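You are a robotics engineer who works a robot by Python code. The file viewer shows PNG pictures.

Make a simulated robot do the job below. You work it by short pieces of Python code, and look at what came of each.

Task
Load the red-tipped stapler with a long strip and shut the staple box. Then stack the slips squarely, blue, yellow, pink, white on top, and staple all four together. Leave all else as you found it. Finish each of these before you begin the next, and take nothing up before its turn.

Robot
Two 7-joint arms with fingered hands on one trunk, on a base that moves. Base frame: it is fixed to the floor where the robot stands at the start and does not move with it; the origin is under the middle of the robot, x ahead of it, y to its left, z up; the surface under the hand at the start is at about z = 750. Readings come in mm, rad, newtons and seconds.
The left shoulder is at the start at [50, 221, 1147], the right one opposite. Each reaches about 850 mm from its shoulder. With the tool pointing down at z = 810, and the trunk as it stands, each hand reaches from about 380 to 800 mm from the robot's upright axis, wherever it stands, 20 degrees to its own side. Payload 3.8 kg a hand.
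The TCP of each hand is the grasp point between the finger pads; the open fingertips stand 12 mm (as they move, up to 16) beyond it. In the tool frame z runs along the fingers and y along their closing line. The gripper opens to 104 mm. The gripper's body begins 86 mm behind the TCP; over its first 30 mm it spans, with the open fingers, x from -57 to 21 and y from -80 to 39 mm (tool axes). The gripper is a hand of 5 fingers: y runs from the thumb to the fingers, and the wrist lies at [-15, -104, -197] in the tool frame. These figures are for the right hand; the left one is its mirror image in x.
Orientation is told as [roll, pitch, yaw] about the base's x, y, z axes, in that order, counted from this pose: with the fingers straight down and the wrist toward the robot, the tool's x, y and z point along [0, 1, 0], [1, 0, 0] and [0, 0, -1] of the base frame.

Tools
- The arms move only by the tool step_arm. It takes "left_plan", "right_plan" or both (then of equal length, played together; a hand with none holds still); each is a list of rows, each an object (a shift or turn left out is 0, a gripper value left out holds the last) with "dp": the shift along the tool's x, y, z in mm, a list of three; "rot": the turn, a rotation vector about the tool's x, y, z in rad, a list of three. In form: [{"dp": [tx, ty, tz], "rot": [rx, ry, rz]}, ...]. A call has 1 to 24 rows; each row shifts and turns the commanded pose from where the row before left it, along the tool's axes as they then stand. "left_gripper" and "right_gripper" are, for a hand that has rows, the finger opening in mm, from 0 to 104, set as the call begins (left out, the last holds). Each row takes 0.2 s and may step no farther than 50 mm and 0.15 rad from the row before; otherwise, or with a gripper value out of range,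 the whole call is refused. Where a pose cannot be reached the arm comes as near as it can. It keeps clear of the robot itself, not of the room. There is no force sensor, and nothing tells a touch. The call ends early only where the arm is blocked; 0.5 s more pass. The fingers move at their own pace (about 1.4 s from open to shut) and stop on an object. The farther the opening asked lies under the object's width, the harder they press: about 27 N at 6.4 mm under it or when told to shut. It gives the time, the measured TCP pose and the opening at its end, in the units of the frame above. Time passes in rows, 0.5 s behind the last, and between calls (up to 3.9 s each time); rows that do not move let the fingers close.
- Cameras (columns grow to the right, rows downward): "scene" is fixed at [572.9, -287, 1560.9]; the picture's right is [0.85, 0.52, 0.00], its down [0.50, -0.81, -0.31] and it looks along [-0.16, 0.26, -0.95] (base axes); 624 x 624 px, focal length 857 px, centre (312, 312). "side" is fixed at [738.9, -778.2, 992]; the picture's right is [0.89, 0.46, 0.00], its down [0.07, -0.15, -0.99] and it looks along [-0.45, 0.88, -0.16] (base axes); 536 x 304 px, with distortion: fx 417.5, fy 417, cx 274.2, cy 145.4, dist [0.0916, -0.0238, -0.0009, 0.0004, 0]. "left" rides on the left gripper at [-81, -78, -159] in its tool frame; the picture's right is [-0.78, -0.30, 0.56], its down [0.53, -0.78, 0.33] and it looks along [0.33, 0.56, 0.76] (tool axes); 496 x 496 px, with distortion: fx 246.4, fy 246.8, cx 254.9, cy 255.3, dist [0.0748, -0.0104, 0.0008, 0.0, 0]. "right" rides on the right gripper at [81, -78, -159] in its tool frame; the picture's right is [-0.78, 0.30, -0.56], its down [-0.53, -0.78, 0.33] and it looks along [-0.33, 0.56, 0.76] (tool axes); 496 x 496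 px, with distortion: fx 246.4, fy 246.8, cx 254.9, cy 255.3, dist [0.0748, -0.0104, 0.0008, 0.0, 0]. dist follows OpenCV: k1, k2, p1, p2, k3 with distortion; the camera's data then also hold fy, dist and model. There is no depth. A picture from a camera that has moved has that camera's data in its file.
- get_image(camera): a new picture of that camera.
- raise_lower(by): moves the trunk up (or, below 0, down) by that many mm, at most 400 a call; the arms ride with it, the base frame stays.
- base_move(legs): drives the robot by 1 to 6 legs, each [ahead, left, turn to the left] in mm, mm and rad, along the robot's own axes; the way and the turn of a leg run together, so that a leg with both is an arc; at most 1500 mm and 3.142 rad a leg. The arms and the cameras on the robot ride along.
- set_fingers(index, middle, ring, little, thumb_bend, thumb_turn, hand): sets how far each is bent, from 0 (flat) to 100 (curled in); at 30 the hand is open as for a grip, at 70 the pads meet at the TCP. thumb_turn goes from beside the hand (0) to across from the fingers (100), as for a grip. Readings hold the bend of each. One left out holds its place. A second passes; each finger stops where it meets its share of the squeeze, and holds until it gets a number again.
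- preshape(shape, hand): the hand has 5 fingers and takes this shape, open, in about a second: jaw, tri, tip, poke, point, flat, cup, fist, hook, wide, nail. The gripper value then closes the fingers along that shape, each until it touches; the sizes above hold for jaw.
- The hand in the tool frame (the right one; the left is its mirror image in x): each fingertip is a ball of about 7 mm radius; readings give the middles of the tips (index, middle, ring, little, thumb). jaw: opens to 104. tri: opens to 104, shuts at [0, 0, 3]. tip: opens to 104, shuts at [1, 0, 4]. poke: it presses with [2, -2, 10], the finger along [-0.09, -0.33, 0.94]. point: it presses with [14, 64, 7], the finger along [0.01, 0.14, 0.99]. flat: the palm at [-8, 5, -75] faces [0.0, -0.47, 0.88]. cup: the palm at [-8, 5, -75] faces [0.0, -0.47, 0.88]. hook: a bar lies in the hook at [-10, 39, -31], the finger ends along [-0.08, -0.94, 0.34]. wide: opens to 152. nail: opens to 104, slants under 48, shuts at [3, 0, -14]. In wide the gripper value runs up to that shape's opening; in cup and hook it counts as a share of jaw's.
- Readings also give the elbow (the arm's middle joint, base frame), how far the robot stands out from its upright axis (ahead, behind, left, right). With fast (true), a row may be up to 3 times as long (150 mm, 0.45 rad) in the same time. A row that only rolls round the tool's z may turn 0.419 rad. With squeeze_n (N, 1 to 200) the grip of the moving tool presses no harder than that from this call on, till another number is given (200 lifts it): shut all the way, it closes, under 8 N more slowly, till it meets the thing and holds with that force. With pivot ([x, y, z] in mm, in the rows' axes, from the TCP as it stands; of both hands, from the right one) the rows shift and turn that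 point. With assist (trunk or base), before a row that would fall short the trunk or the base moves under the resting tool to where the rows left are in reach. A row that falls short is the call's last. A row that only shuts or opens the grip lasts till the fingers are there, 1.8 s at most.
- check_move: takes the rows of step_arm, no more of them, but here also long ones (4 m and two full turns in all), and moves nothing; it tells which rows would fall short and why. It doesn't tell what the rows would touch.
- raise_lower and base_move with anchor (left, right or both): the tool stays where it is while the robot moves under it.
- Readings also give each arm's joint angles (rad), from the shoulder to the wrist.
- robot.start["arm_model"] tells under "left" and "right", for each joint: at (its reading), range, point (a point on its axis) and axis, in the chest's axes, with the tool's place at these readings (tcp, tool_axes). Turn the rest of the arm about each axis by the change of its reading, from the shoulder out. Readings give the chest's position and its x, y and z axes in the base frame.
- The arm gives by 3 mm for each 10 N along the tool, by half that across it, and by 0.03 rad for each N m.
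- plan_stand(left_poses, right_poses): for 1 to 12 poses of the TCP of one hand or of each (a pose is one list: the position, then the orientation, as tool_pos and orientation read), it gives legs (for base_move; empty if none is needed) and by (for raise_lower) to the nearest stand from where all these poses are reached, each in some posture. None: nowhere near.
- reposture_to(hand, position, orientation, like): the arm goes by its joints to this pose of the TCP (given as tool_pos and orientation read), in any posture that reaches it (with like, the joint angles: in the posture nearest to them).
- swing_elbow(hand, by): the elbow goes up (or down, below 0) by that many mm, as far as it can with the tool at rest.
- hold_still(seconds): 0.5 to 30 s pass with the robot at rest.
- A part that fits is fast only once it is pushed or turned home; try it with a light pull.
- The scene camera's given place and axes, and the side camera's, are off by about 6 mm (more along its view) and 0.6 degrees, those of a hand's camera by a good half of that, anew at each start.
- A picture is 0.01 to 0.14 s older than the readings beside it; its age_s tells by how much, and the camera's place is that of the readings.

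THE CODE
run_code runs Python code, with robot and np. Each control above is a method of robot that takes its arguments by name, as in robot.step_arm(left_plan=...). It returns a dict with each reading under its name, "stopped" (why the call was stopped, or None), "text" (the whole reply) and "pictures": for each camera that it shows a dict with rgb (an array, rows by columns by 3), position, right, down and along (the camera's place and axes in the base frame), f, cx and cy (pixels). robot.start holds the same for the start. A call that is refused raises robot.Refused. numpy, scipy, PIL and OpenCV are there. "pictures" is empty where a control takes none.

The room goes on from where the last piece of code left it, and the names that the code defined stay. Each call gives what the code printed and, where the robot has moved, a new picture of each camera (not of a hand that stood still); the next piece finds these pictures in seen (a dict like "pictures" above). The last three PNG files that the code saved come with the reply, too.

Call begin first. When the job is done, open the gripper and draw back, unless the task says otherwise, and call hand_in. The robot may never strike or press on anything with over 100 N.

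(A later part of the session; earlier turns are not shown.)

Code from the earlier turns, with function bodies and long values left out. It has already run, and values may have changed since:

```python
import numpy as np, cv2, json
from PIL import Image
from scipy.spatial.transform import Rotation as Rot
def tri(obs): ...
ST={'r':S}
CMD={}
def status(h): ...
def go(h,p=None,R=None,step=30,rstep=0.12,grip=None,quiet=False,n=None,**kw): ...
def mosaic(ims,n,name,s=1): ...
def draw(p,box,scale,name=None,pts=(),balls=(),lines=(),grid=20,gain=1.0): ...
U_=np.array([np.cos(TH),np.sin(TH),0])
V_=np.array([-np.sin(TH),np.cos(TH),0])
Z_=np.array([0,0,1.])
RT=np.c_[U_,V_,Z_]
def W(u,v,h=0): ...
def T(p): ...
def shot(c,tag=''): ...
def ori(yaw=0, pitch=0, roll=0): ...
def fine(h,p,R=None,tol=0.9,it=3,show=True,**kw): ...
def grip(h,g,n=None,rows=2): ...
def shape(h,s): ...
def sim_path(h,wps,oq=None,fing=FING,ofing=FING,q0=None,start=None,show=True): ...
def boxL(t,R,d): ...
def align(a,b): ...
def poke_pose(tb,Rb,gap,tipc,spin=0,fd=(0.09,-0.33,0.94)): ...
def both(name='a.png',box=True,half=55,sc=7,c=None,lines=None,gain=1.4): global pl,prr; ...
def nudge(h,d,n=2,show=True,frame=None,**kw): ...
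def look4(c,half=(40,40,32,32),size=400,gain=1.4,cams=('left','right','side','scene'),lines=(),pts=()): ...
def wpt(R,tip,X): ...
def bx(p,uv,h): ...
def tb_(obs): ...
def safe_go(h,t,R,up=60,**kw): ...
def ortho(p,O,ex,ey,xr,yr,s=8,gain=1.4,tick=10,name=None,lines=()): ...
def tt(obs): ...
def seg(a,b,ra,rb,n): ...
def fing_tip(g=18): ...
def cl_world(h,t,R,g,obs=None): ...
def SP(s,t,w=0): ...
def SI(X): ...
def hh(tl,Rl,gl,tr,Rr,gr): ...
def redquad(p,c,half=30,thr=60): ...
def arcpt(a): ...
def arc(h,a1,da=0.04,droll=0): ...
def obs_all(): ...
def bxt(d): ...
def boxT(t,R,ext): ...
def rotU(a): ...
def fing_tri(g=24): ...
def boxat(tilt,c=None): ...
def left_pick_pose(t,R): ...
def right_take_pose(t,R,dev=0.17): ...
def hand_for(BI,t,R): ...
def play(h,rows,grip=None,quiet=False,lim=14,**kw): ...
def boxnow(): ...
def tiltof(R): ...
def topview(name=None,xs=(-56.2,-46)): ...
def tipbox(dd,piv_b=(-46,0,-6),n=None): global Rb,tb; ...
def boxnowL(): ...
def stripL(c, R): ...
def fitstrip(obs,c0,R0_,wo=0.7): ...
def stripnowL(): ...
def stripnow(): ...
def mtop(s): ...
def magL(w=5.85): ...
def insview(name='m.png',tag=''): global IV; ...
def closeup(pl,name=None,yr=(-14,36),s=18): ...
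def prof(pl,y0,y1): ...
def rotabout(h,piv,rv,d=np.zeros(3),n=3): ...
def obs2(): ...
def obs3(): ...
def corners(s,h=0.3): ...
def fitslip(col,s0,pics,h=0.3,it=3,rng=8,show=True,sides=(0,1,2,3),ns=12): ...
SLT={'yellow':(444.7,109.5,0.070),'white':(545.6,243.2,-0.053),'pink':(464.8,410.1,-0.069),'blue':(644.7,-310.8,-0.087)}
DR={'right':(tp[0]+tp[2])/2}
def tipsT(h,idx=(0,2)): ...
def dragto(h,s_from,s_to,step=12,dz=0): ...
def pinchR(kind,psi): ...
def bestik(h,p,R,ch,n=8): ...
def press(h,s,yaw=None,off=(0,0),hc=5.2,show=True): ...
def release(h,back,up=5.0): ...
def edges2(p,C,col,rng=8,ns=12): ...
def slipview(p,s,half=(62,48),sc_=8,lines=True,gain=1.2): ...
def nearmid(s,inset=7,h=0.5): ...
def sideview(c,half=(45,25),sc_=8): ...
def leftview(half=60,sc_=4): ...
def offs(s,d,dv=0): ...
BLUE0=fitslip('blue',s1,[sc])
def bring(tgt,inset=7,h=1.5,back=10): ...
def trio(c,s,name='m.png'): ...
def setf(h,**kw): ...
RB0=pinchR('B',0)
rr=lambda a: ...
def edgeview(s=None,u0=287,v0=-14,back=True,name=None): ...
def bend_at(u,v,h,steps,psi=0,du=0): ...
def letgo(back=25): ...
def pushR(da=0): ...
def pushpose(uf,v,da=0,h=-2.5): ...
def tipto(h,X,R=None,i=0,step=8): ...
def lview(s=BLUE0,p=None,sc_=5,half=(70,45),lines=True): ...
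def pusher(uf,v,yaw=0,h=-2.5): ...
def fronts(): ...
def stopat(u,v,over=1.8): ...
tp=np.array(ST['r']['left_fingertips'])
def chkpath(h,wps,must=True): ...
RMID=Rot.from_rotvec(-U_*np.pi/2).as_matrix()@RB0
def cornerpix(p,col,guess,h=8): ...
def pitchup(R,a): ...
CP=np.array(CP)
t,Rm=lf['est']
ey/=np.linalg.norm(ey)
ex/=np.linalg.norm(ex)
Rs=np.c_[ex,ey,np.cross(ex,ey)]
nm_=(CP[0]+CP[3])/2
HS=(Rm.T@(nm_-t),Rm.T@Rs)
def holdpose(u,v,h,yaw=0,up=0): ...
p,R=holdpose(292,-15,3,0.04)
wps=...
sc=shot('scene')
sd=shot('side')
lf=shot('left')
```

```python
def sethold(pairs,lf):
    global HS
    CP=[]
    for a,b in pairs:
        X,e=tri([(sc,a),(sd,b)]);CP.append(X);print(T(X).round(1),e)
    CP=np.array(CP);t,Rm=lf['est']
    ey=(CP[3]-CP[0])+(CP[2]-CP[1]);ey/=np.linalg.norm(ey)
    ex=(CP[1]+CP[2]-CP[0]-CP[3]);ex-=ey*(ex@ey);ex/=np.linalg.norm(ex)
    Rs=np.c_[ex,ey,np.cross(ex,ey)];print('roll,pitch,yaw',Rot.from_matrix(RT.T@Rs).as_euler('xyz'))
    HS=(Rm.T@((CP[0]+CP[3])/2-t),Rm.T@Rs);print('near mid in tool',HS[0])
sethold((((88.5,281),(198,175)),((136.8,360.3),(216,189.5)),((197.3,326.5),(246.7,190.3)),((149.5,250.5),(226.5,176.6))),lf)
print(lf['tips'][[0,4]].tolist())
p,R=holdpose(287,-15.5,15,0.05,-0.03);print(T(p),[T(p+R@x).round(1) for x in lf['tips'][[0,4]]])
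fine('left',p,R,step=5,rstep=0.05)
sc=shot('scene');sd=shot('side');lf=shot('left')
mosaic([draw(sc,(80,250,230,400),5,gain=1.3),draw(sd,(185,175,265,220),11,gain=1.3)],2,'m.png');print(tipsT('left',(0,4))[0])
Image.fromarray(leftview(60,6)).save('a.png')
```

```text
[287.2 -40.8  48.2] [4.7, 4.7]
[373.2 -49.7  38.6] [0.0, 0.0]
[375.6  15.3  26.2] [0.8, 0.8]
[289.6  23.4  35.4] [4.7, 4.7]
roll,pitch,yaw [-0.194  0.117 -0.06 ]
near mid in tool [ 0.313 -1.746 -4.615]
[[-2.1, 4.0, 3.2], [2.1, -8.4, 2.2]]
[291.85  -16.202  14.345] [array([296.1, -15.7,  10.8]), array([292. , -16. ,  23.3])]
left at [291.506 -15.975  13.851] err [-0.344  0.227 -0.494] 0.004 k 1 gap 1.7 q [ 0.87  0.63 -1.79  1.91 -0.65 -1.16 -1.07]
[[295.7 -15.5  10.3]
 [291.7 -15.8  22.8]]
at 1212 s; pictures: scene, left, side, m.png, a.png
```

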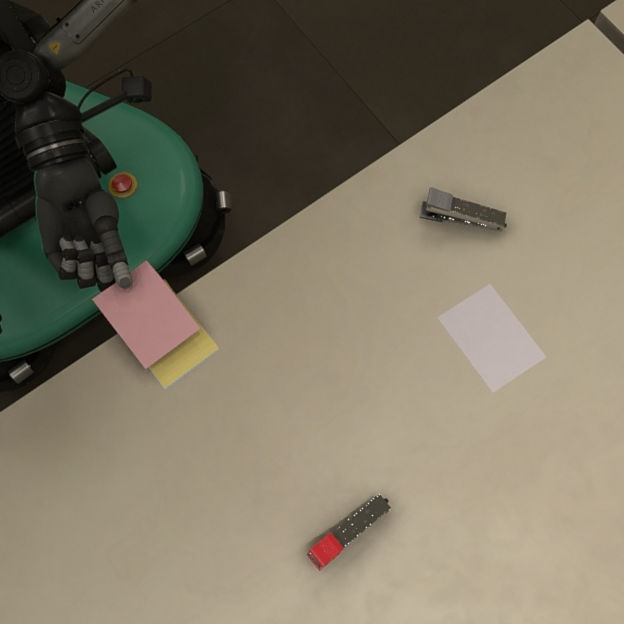

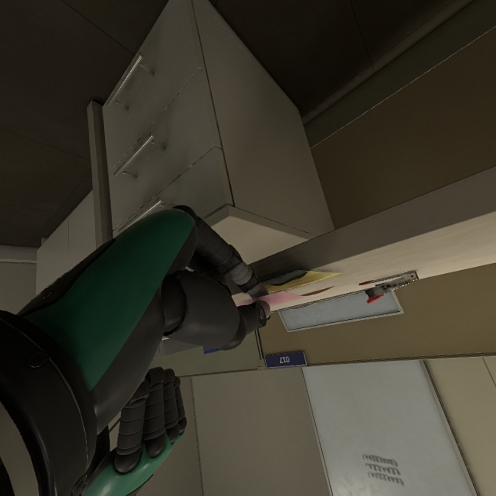

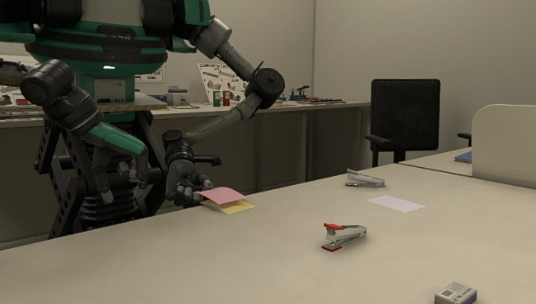

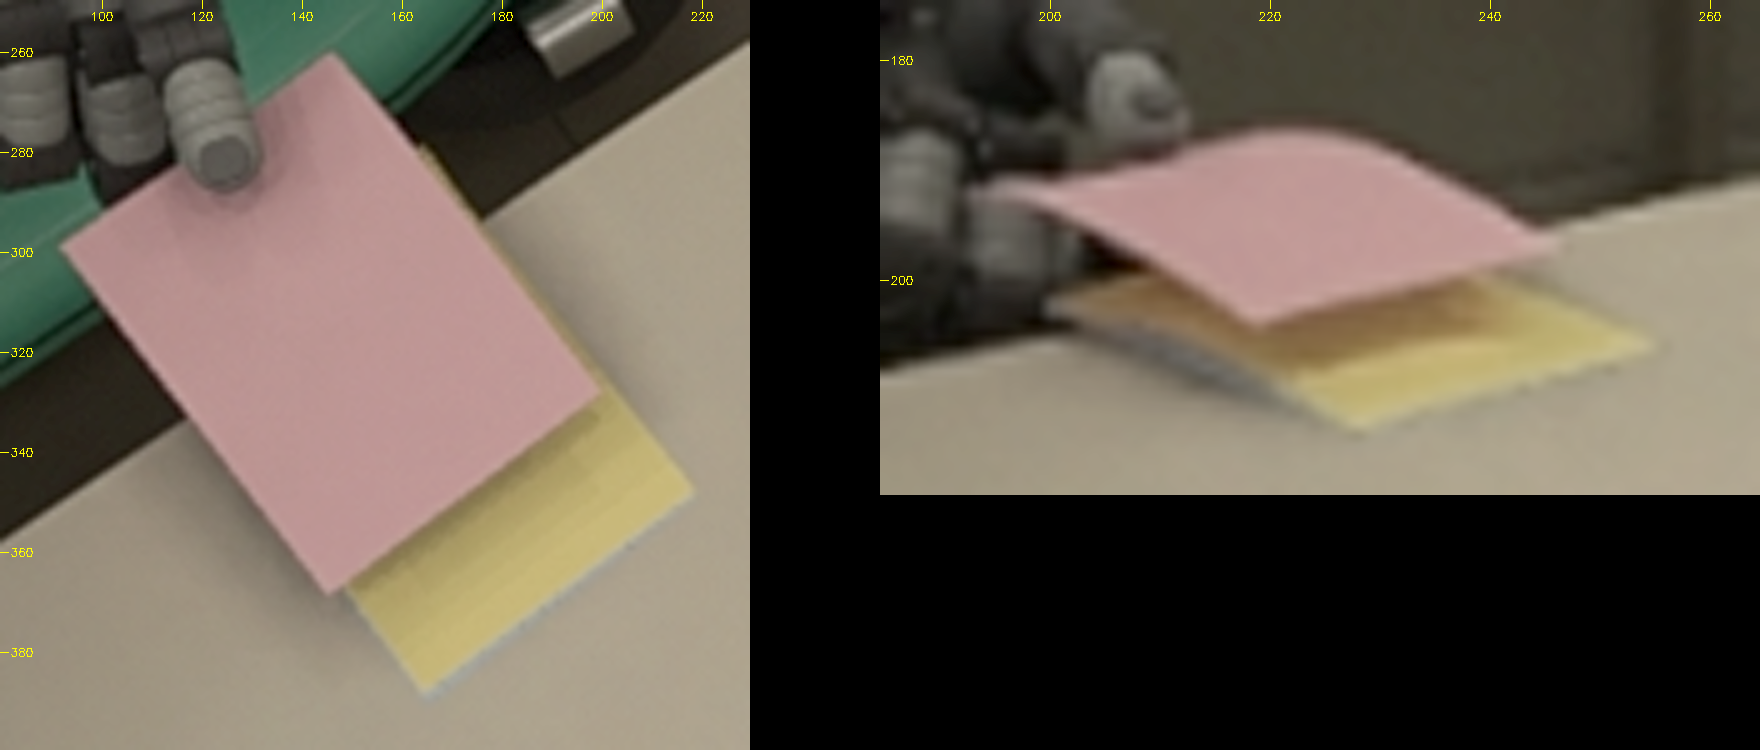

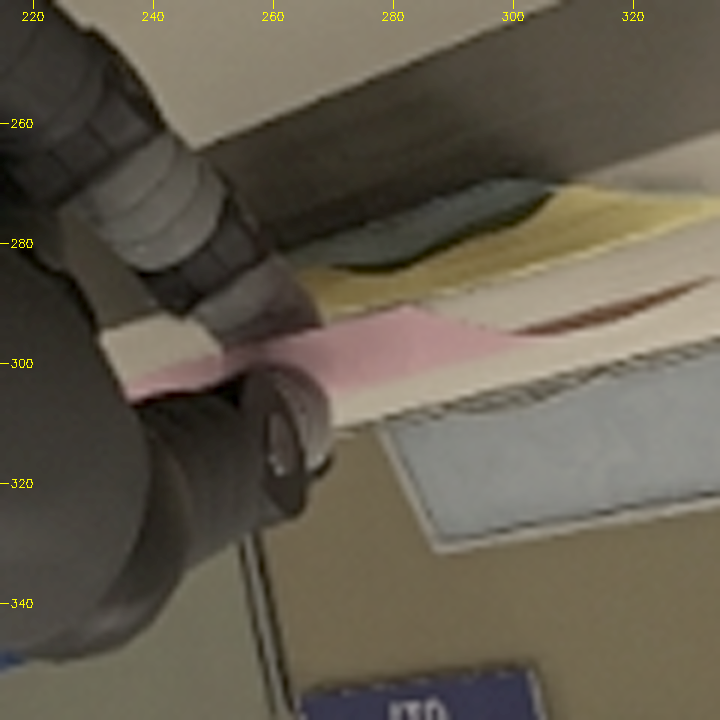

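```python
sethold((((91.3,298.5),(192.5,192)),((145.5,369),(219,204.3)),((199.8,328),(246.5,196.5)),((146,259.5),(218.5,186.5))),lf)
p,R=holdpose(286,-15.5,4,0.05,-0.06);print(T(p),[T(p+R@x).round(1) for x in lf['tips'][[0,4]]])
ui=T(p+R@lf['tips'][0])[0];p=p-U_*max(0,ui-295.5)
fine('left',p,R,step=2.5,rstep=0.03)
a=sideview(W(340,-12,0),half=(40,22),sc_=7);b=slipview(shot('scene'),BLUE0,half=(70,45),sc_=5)
grip('left',24,200,rows=4)
c=sideview(W(340,-12,0),half=(40,22),sc_=7);sc=shot('scene');d=slipview(sc,BLUE0,half=(70,45),sc_=5)
mosaic([a,b,c,d],2,'m.png');Image.fromarray(leftview(60,6)).save('a.png')
```

```text
[287.3 -50.5  15.3] [2.0, 2.0]
[376.8 -47.3  11.9] [1.0, 1.0]
[373.6  16.9  13.3] [0.3, 0.3]
[282.7  13.5  13.9] [0.2, 0.2]
roll,pitch,yaw [-0.001  0.022  0.061]
near mid in tool [ 3.662 -1.193 -5.841]
[292.48  -13.051   3.016] [array([296.5, -12.6,  -0.7]), array([293. , -12.9,  11.9])]
left at [291.152 -12.547   4.033] err [-0.28   0.504  1.017] 0.005 k 3 gap 1.7 q [ 0.87  0.64 -1.79  1.91 -0.63 -1.12 -1.07]
left gap 26.0 tips [[0.4, 19.6, 3.5], [8.3, -4.3, -47.9], [24.3, -6.3, -55.1], [35.5, -8.2, -62.4], [0.5, -19.9, 2.7]] bend [60.0, 93.0, 95.0, 96.0, 61.0, 100.0]
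at 1217 s; pictures: scene, left, side, m.png, a.png
```

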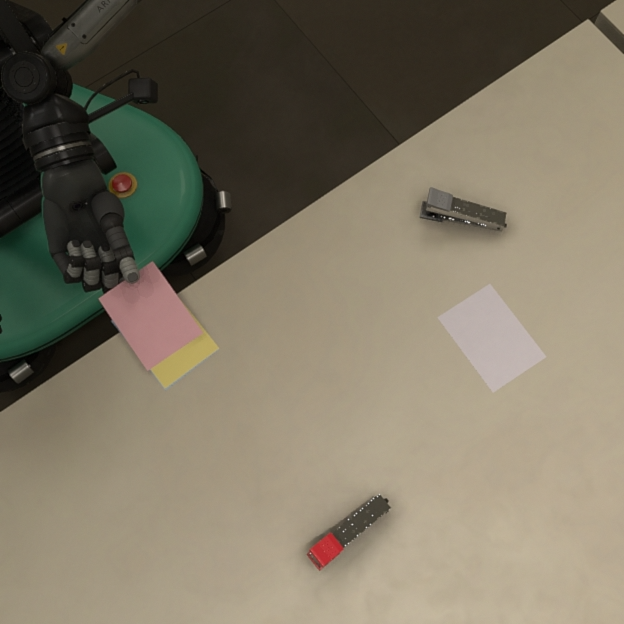

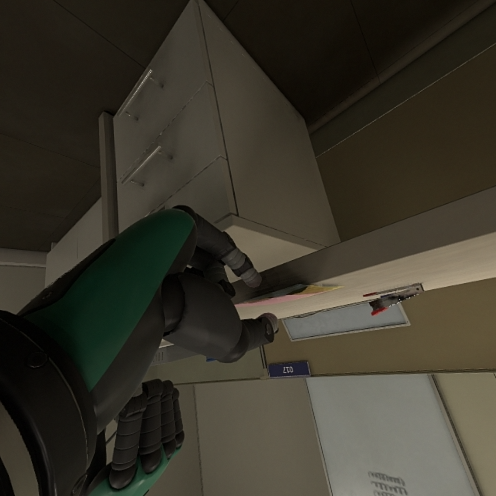

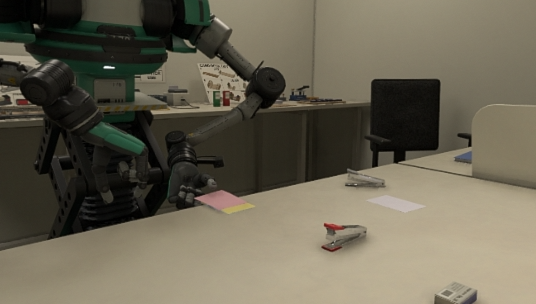

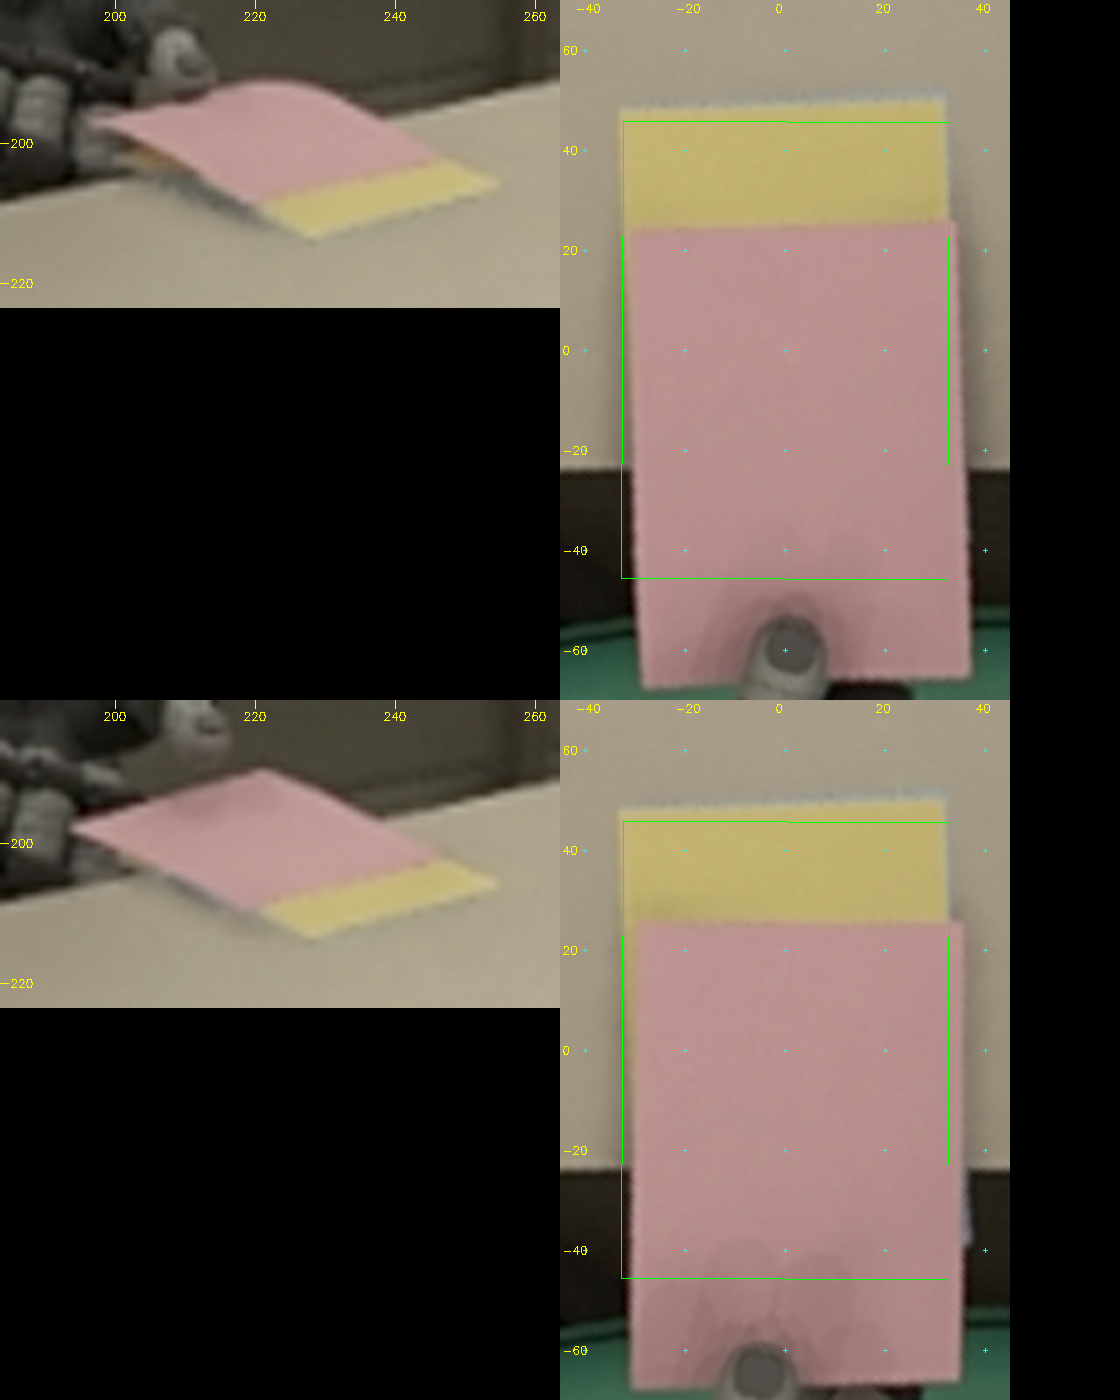

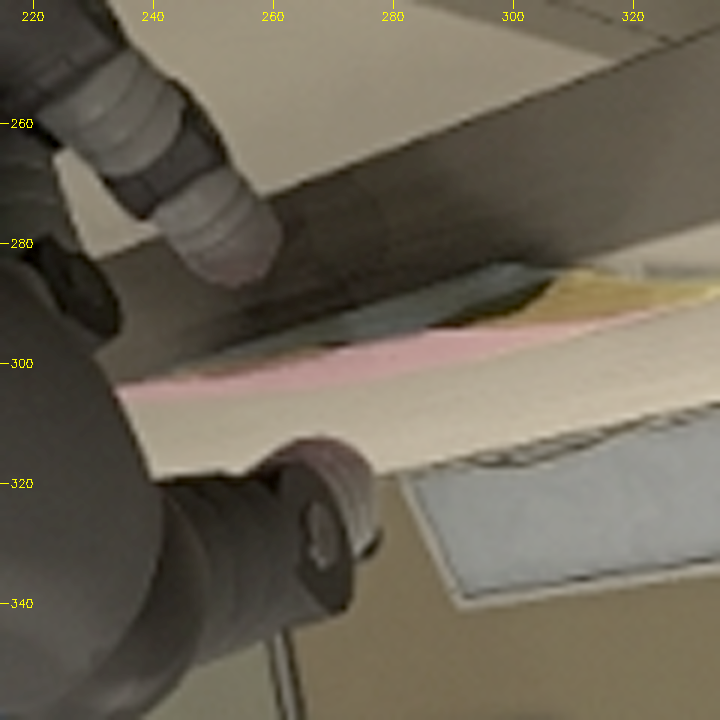

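```python
go('left',CMD['left'][0]-U_*38,quiet=True,step=7)
w2=[(W(250,100,40),RB0),(W(330,215,130),RB0),(W(370,230,190),RB0)];chkpath('left',w2)
for p,R in w2: go('left',p,R,quiet=True,step=22)
sc=shot('scene');sP=fitslip('pink',(329,-14.5,0),[sc],rng=4,sides=(0,1,2))
def stackfar(sc,s=(352.7,-13,0.035)):
    return fitslip('yellow',s,[sc],rng=4,sides=(1,))
sY=stackfar(sc)
print(ST['r']['right_fingertips'])
p,R=pusher(262,-14.5,yaw=0.012,h=0);go('right',p,R,quiet=True,step=20)
p,R=pusher(278,-14.5,yaw=0.012,h=0);fine('right',p,R,step=5);print(fronts())
go('right',CMD['right'][0]+U_*5,quiet=True,n=3)
f=np.array(fronts());rotabout('right',W(*f.mean(0)),Z_*0.03,d=U_*7-V_*0.5,n=7);print(fronts())
sc=shot('scene');sP=fitslip('pink',(336,-14.5,0.03),[sc],rng=4,sides=(0,1,2));sY=stackfar(sc)
mosaic([slipview(sc,BLUE0,half=(70,45),sc_=6),sideview(W(340,-12,0),half=(40,25),sc_=9)],2,'m.png')
```

```text
7 every row is in reach
pink u 328.9 v -14.7 yaw -0.0079 n [13, 12, 13, 0] side res [0.41, 0.01, 0.47, None] rms 0.45
yellow u 351.5 v -13.0 yaw 0.0329 n [0, 12, 0, 0] side res [None, 0.01, None, None] rms 0.04
[[6.0, 25.1, 4.1], [-8.4, -3.1, -46.6], [-24.3, -7.7, -55.1], [-36.3, -7.8, -60.9], [-0.2, -25.8, 3.8]]
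right at [273.594 -13.453   4.503] err [-0.252  0.083  0.553] 0.003 k 2 gap 36.2 q [ 1.12  0.57 -1.43  1.7   1.29 -0.84 -0.39]
[[277.5, 12.2, 0.3], [278.2, -39.0, 0.7]]
[[288.9, 11.2, 0.1], [291.0, -40.1, 0.5]]
pink u 335.1 v -14.6 yaw 0.0170 n [13, 12, 9, 0] side res [0.25, 0.01, 0.4, None] rms 0.38
yellow u 351.6 v -13.0 yaw 0.0357 n [0, 12, 0, 0] side res [None, -0.01, None, None] rms 0.06
at 1231 s; pictures: scene, right, left, side, m.png
```

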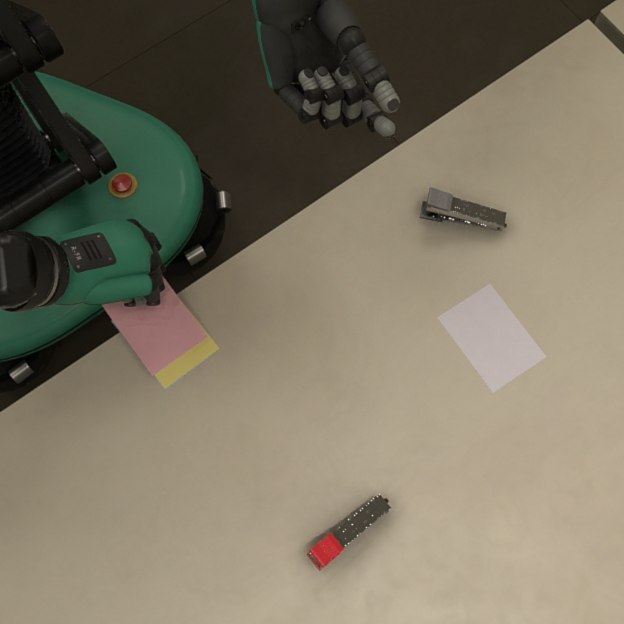

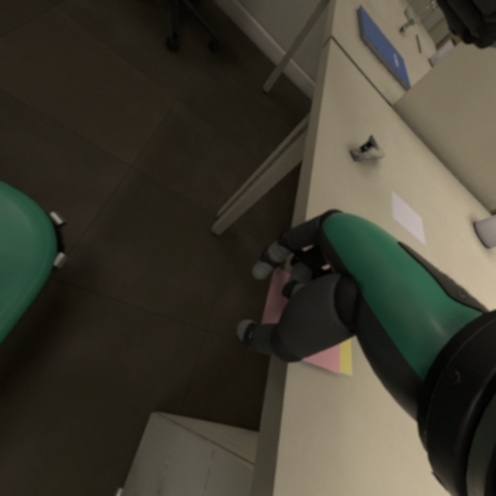

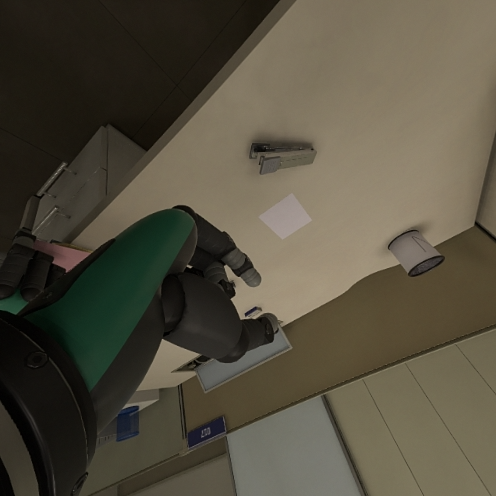

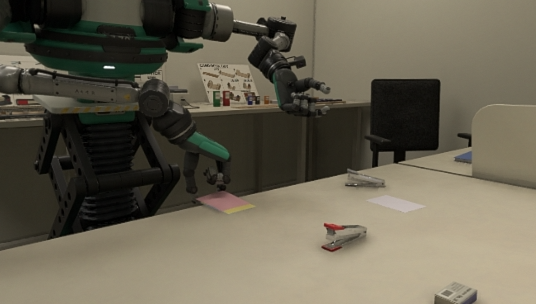

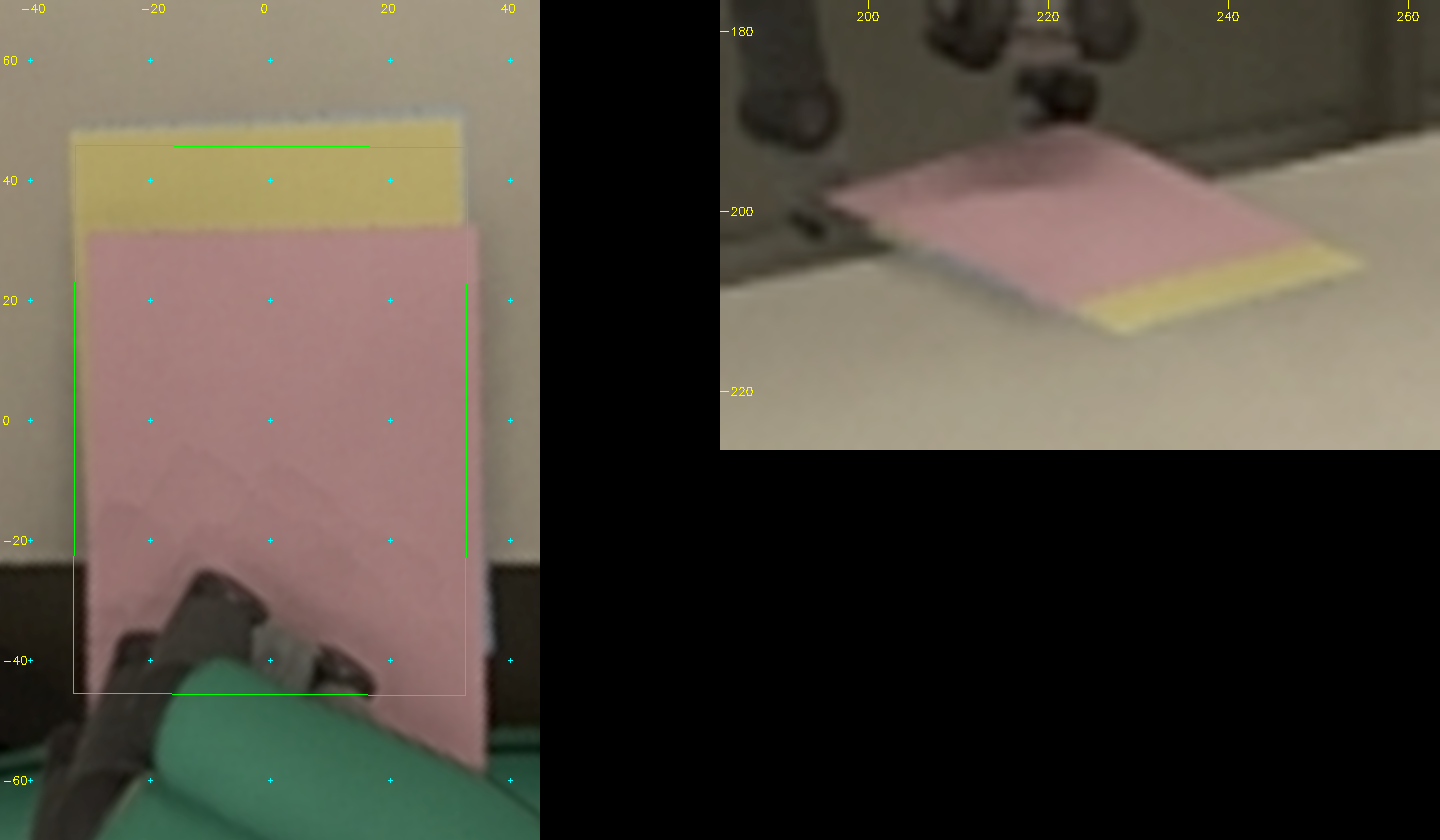

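```python
f=np.array(fronts());rotabout('right',W(*f.mean(0)),Z_*0.023,d=U_*13,n=12);print(fronts())
sc=shot('scene');sP=fitslip('pink',(348,-13.7,0.04),[sc],rng=3,sides=(0,1,2));sY=stackfar(sc)
mosaic([slipview(sc,BLUE0,half=(62,45),sc_=7,lines=False),sideview(W(340,-12,0),half=(40,25),sc_=9)],2,'m.png')
```

```text
[[301.1, 10.4, -0.8], [304.6, -40.8, -0.4]]
pink u 348.7 v -15.0 yaw 0.0408 n [13, 12, 9, 0] side res [0.13, 0.06, 0.26, None] rms 0.22
yellow u 353.1 v -13.0 yaw 0.0286 n [0, 12, 0, 0] side res [None, 0.02, None, None] rms 0.17
at 1234 s; pictures: scene, right, side, m.png
```

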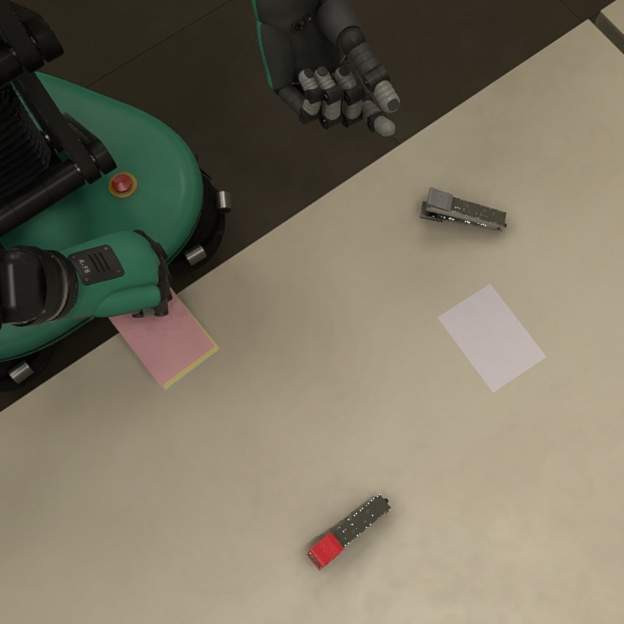

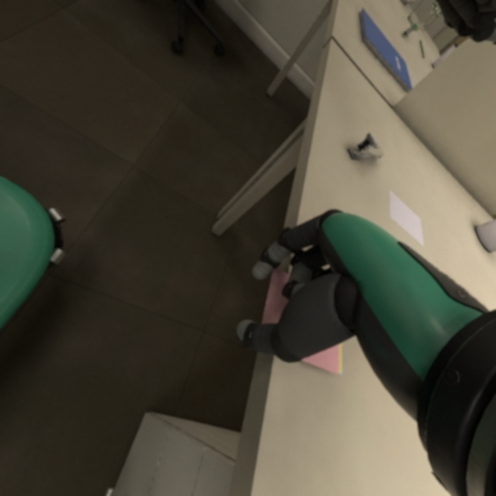

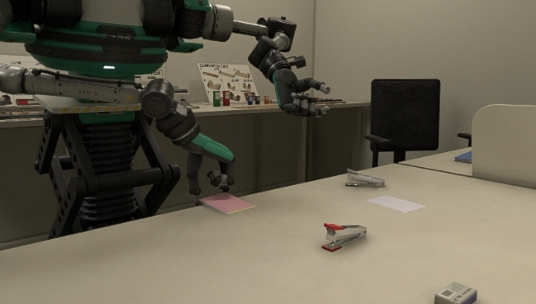

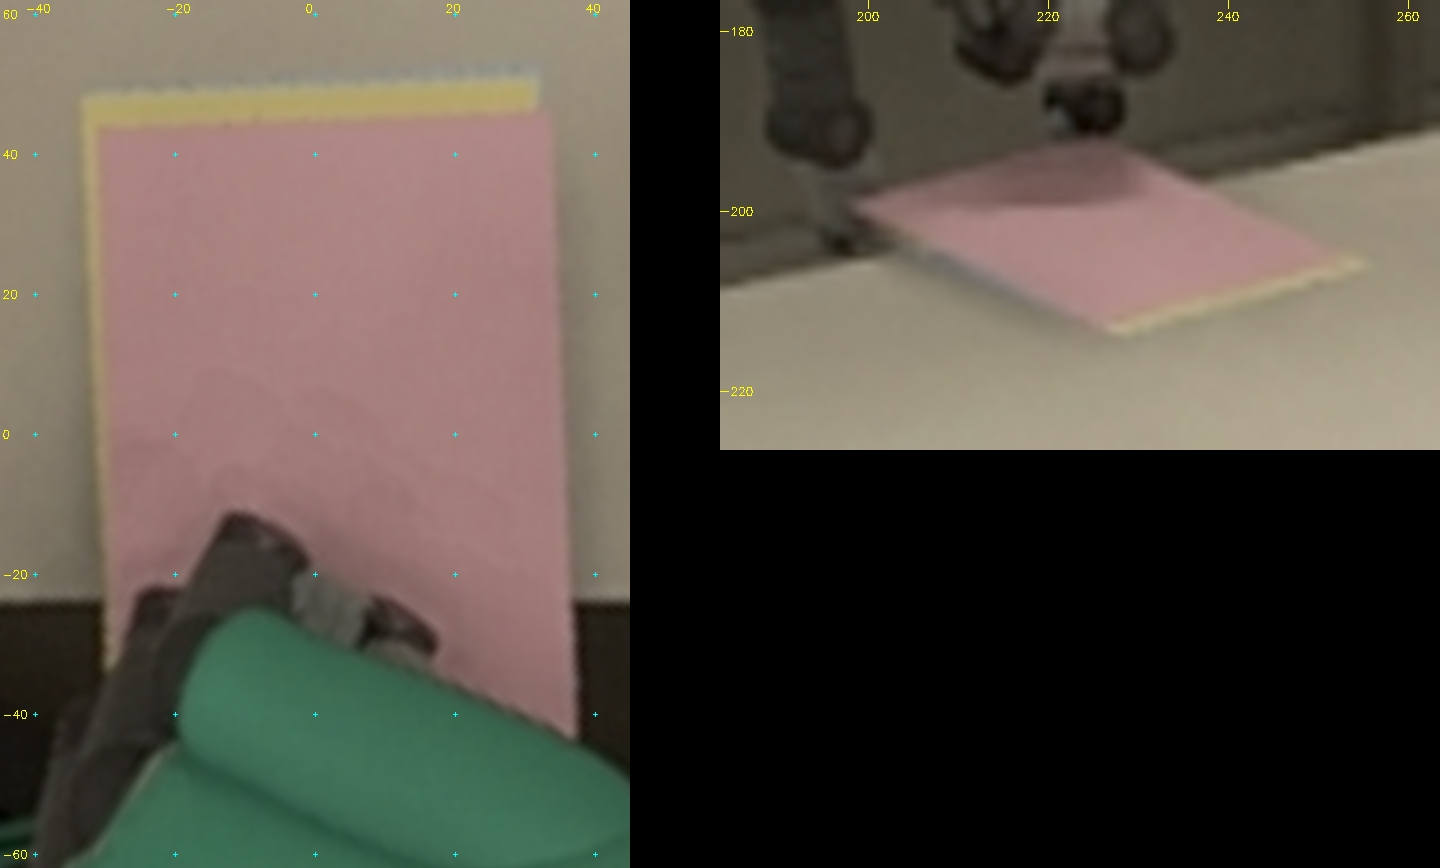

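```python
go('right',CMD['right'][0]+U_*3.0+V_*1.7,quiet=True,n=5);print(fronts())
sc=shot('scene');sP=fitslip('pink',(352,-13.7,0.04),[sc],rng=3,sides=(0,1,2))
d=np.clip(353.2-sP[0],0,2.5);dv=np.clip(-13.5-sP[1],-0.7*d,0.7*d)
if d>0.3: go('right',CMD['right'][0]+U_*d+V_*dv,quiet=True,n=4)
print(fronts());a=slipview(shot('scene'),BLUE0,half=(62,45),sc_=7,lines=False)
go('right',CMD['right'][0]-U_*8,quiet=True,step=2)
go('right',CMD['right'][0]-U_*45,quiet=True,step=15)
sc=shot('scene');sP=fitslip('pink',(353,-13.7,0.04),[sc],rng=3)
mosaic([a,slipview(sc,BLUE0,half=(62,45),sc_=7,lines=False)],2,'m.png');Image.fromarray(sideview(W(350,-12,0),half=(40,22),sc_=12)).save('a.png')
```

```text
[[304.3, 12.7, 0.7], [307.8, -38.5, 1.1]]
pink u 351.6 v -12.6 yaw 0.0293 n [12, 12, 9, 0] side res [-0.13, 0.0, -0.05, None] rms 0.59
[[304.0, 12.0, -0.1], [307.5, -39.2, 0.2]]
pink u 350.0 v -12.8 yaw 0.0331 n [13, 12, 13, 16] side res [-0.05, 1.69, 0.05, 0.52] rms 0.95
at 1238 s; pictures: scene, right, left, side, m.png, a.png
```

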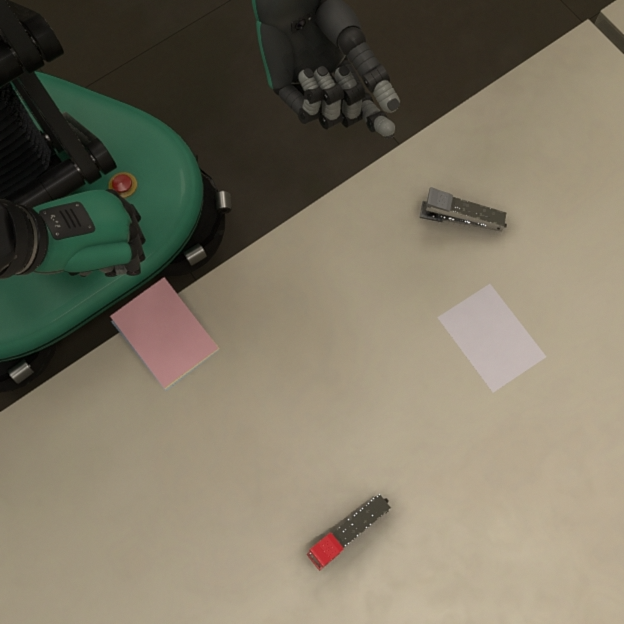

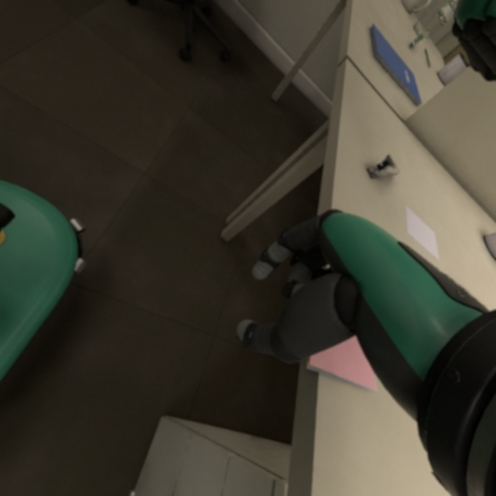

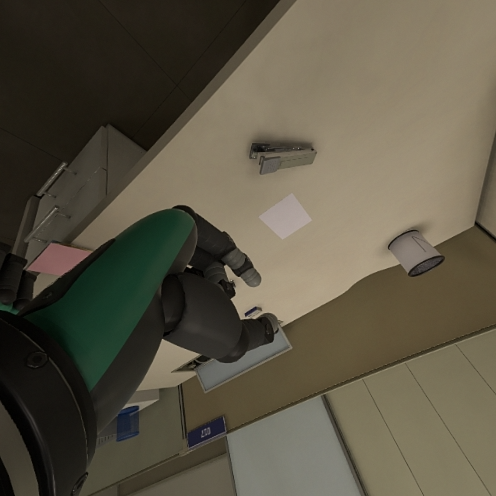

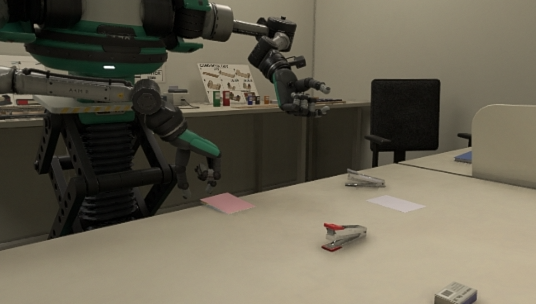

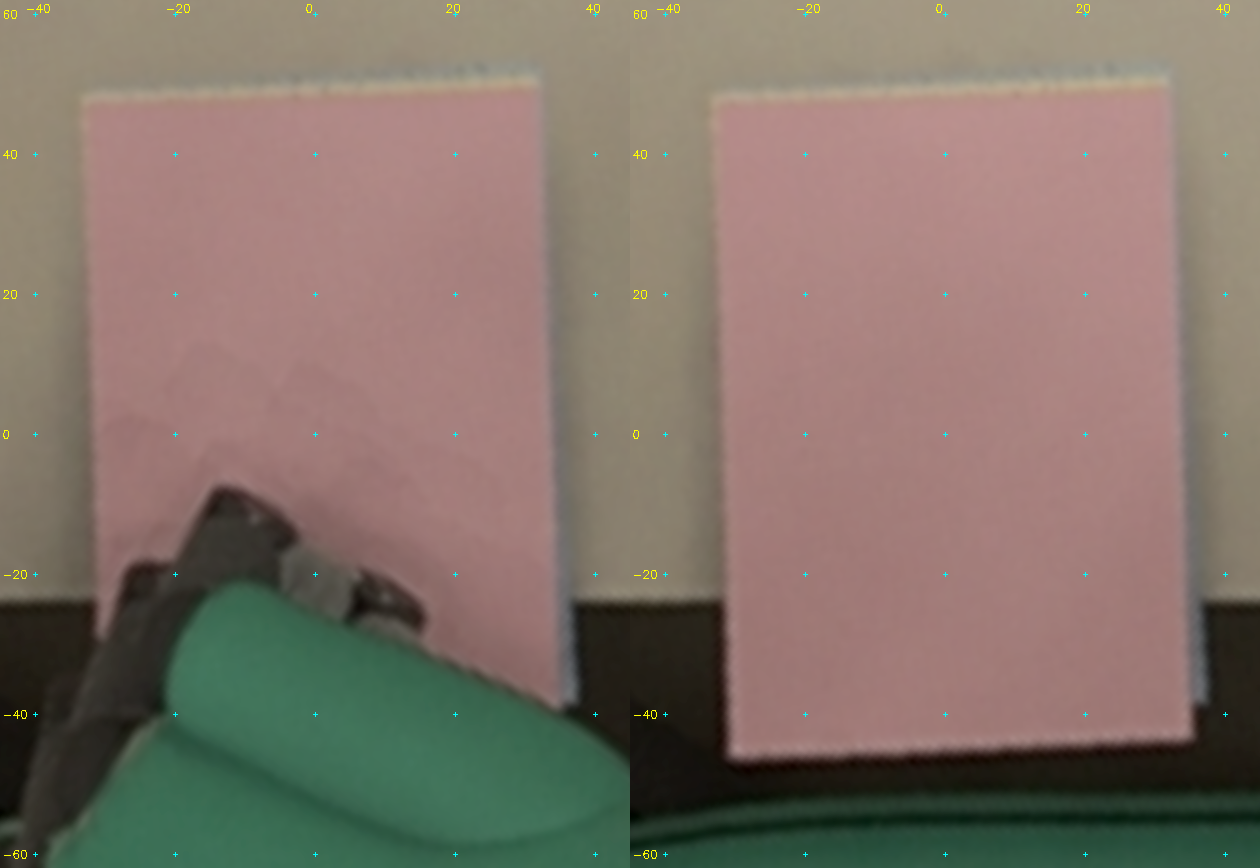

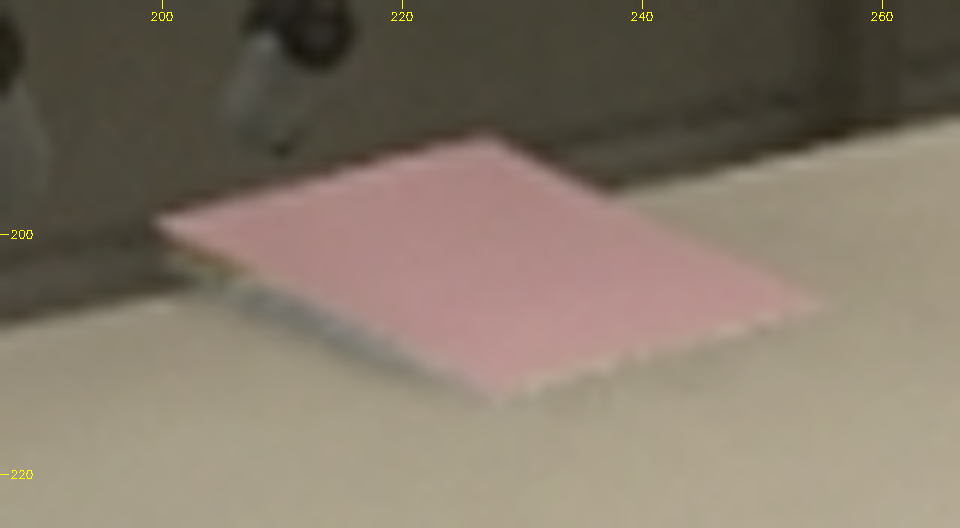

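```python
p,R=pusher(296,-14.0,yaw=0.068,h=0);fine('right',p,R,step=10,show=False);f=np.array(fronts());print(f)
go('right',CMD['right'][0]+U_*(304.5-f[:,0].mean()),quiet=True,n=5);f=np.array(fronts());print(f)
go('right',CMD['right'][0]+U_*(307.8-f[:,0].mean())-V_*0.7,quiet=True,n=5);f=np.array(fronts());print(f)
go('right',CMD['right'][0]-U_*8,quiet=True,step=2)
go('right',CMD['right'][0]-U_*45,quiet=True,step=15)
sc=shot('scene');sP=fitslip('pink',(353,-13.7,0.04),[sc],rng=3,sides=(0,1,2))
sW=fitslip('white',SLT['white'],[sc],rng=4)
mosaic([slipview(sc,BLUE0,half=(62,45),sc_=7,lines=False),sideview(W(350,-12,0),half=(40,22),sc_=10)],2,'m.png')
```

```text
[[294.9  12.7  -0.2]
 [298.4 -38.6   0.2]]
[[301.4  10.7   1.1]
 [304.9 -40.5   1.6]]
[[306.9   9.2  -0.3]
 [310.5 -42.1   0.2]]
pink u 352.5 v -13.1 yaw 0.0259 n [12, 12, 12, 0] side res [0.0, -0.03, 0.02, None] rms 0.45
white u 545.7 v 242.8 yaw -0.0523 n [12, 12, 12, 12] side res [-0.03, 0.02, -0.01, 0.04] rms 0.10
at 1245 s; pictures: scene, left, side, m.png
```

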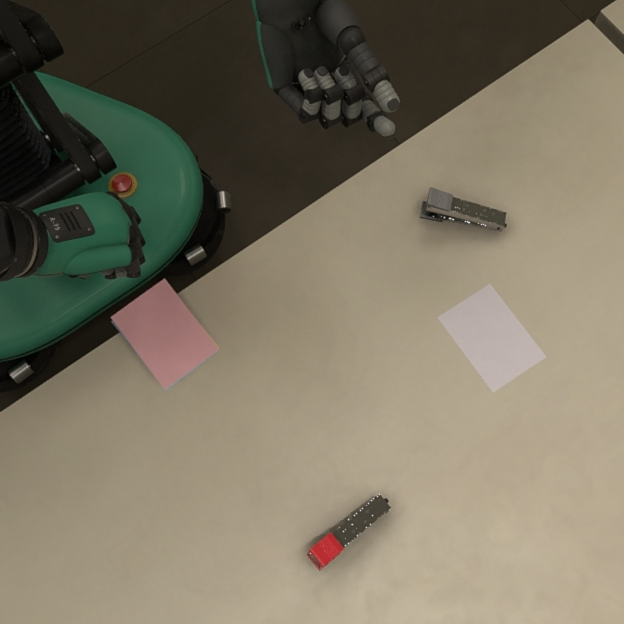

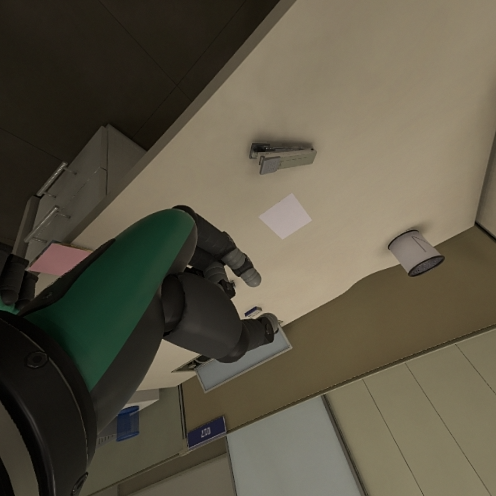

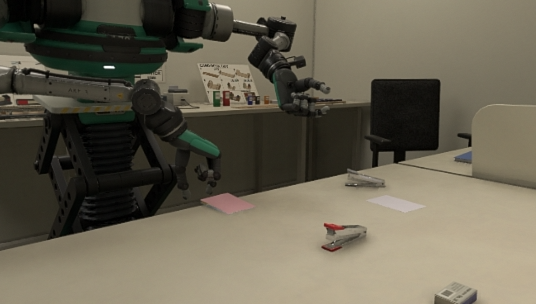

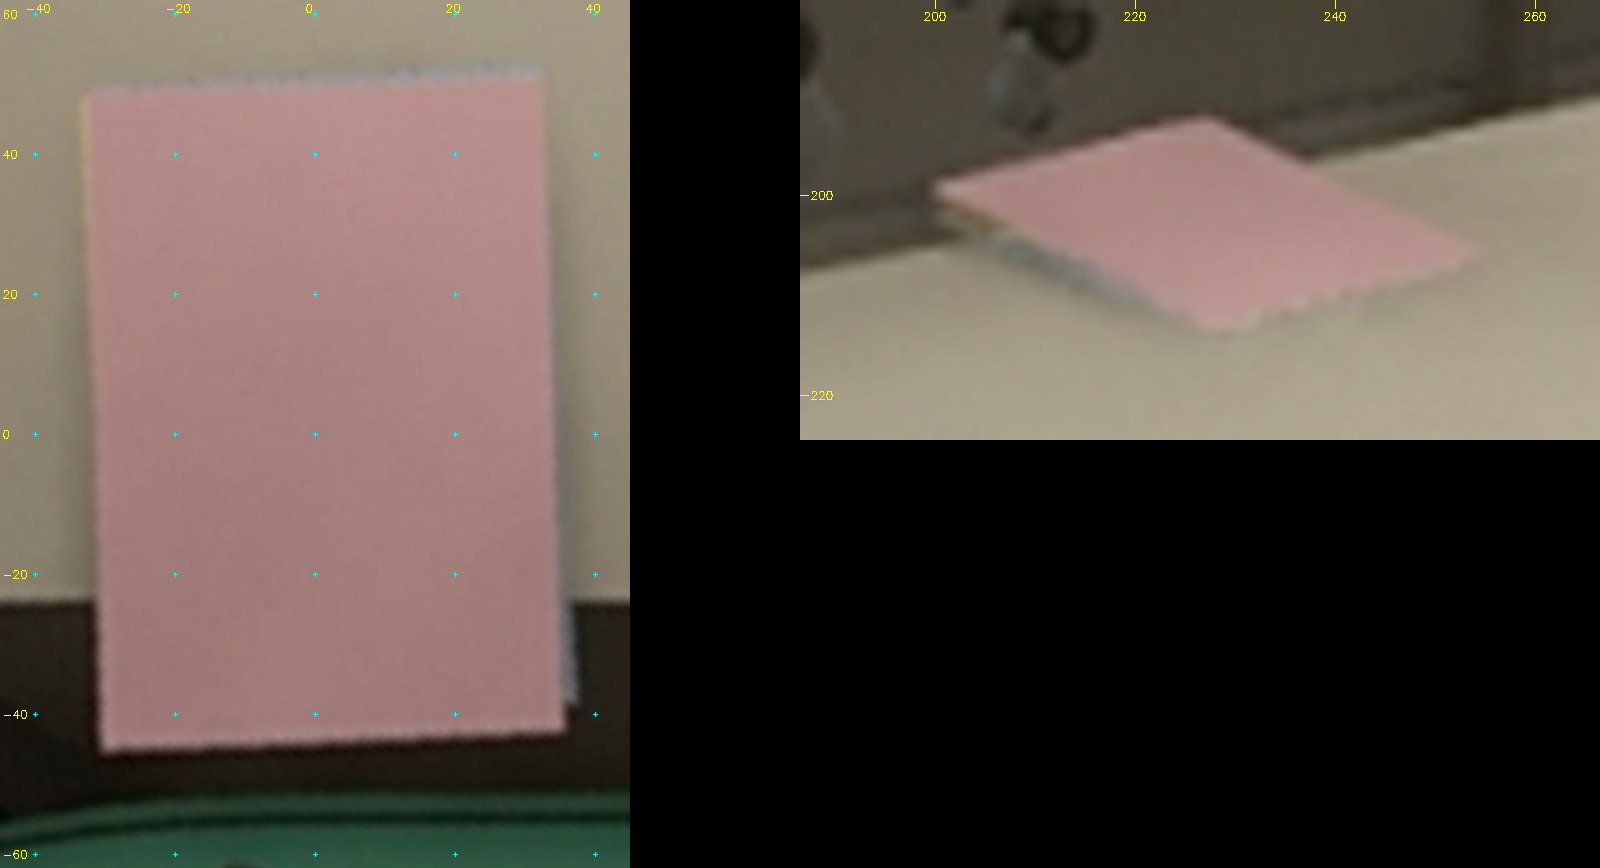

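```python
shape('left','flat');setf('left',index=17,middle=3,ring=17.5,little=8)
Rk=ori(-np.pi/2+sW[2])
pk=wpt(Rk,DR['left'],W(sW[0]+3,sW[1],7))
wps=[(W(400,230,190),RMID),(W(460,290,150),ori(-1.5)),(pk+Z_*70,Rk),(pk,Rk),(wpt(ori(-np.pi/2),DR['left'],W(503,130,7)),ori(-np.pi/2)),(wpt(ori(-np.pi/2),DR['left'],W(350,115,7)),ori(-np.pi/2))]
chkpath('left',wps);q,res=sim_path('left',wps)
for p,R in wps[:3]: go('left',p,R,quiet=True,step=25,rstep=0.11)
tp=np.array(ST['r']['left_fingertips']);DR['left']=(tp[0]+tp[2])/2;print(tp.tolist())
p=press('left',sW,yaw=-np.pi/2+sW[2],off=(3,0),hc=5.8);status('left')
sc=shot('scene');mosaic([slipview(sc,sW,half=(70,55),sc_=5),lview(sW,p,half=(70,55))],2,'m.png')
```

```text
22 left hand would fall short: row 13, 14, 15, 16, 17, 18, 19, 20 (row 13: the arm is stretched; short by 59.0 mm and 0.07 rad; another posture of the arm reaches the last pose; with assist the robot looks for a place from which the rows are in reach)
Traceback (most recent call last):
  File "code218", line 5, in <module>
    chkpath('left',wps);q,res=sim_path('left',wps)
    ~~~~~~~^^^^^^^^^^^^
  File "code202", line 5, in chkpath
    if must: assert 'every row is in reach' in t
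                    ^^^^^^^^^^^^^^^^^^^^^^^^^^^^
AssertionError
at 1247 s; pictures: scene, left, side
```

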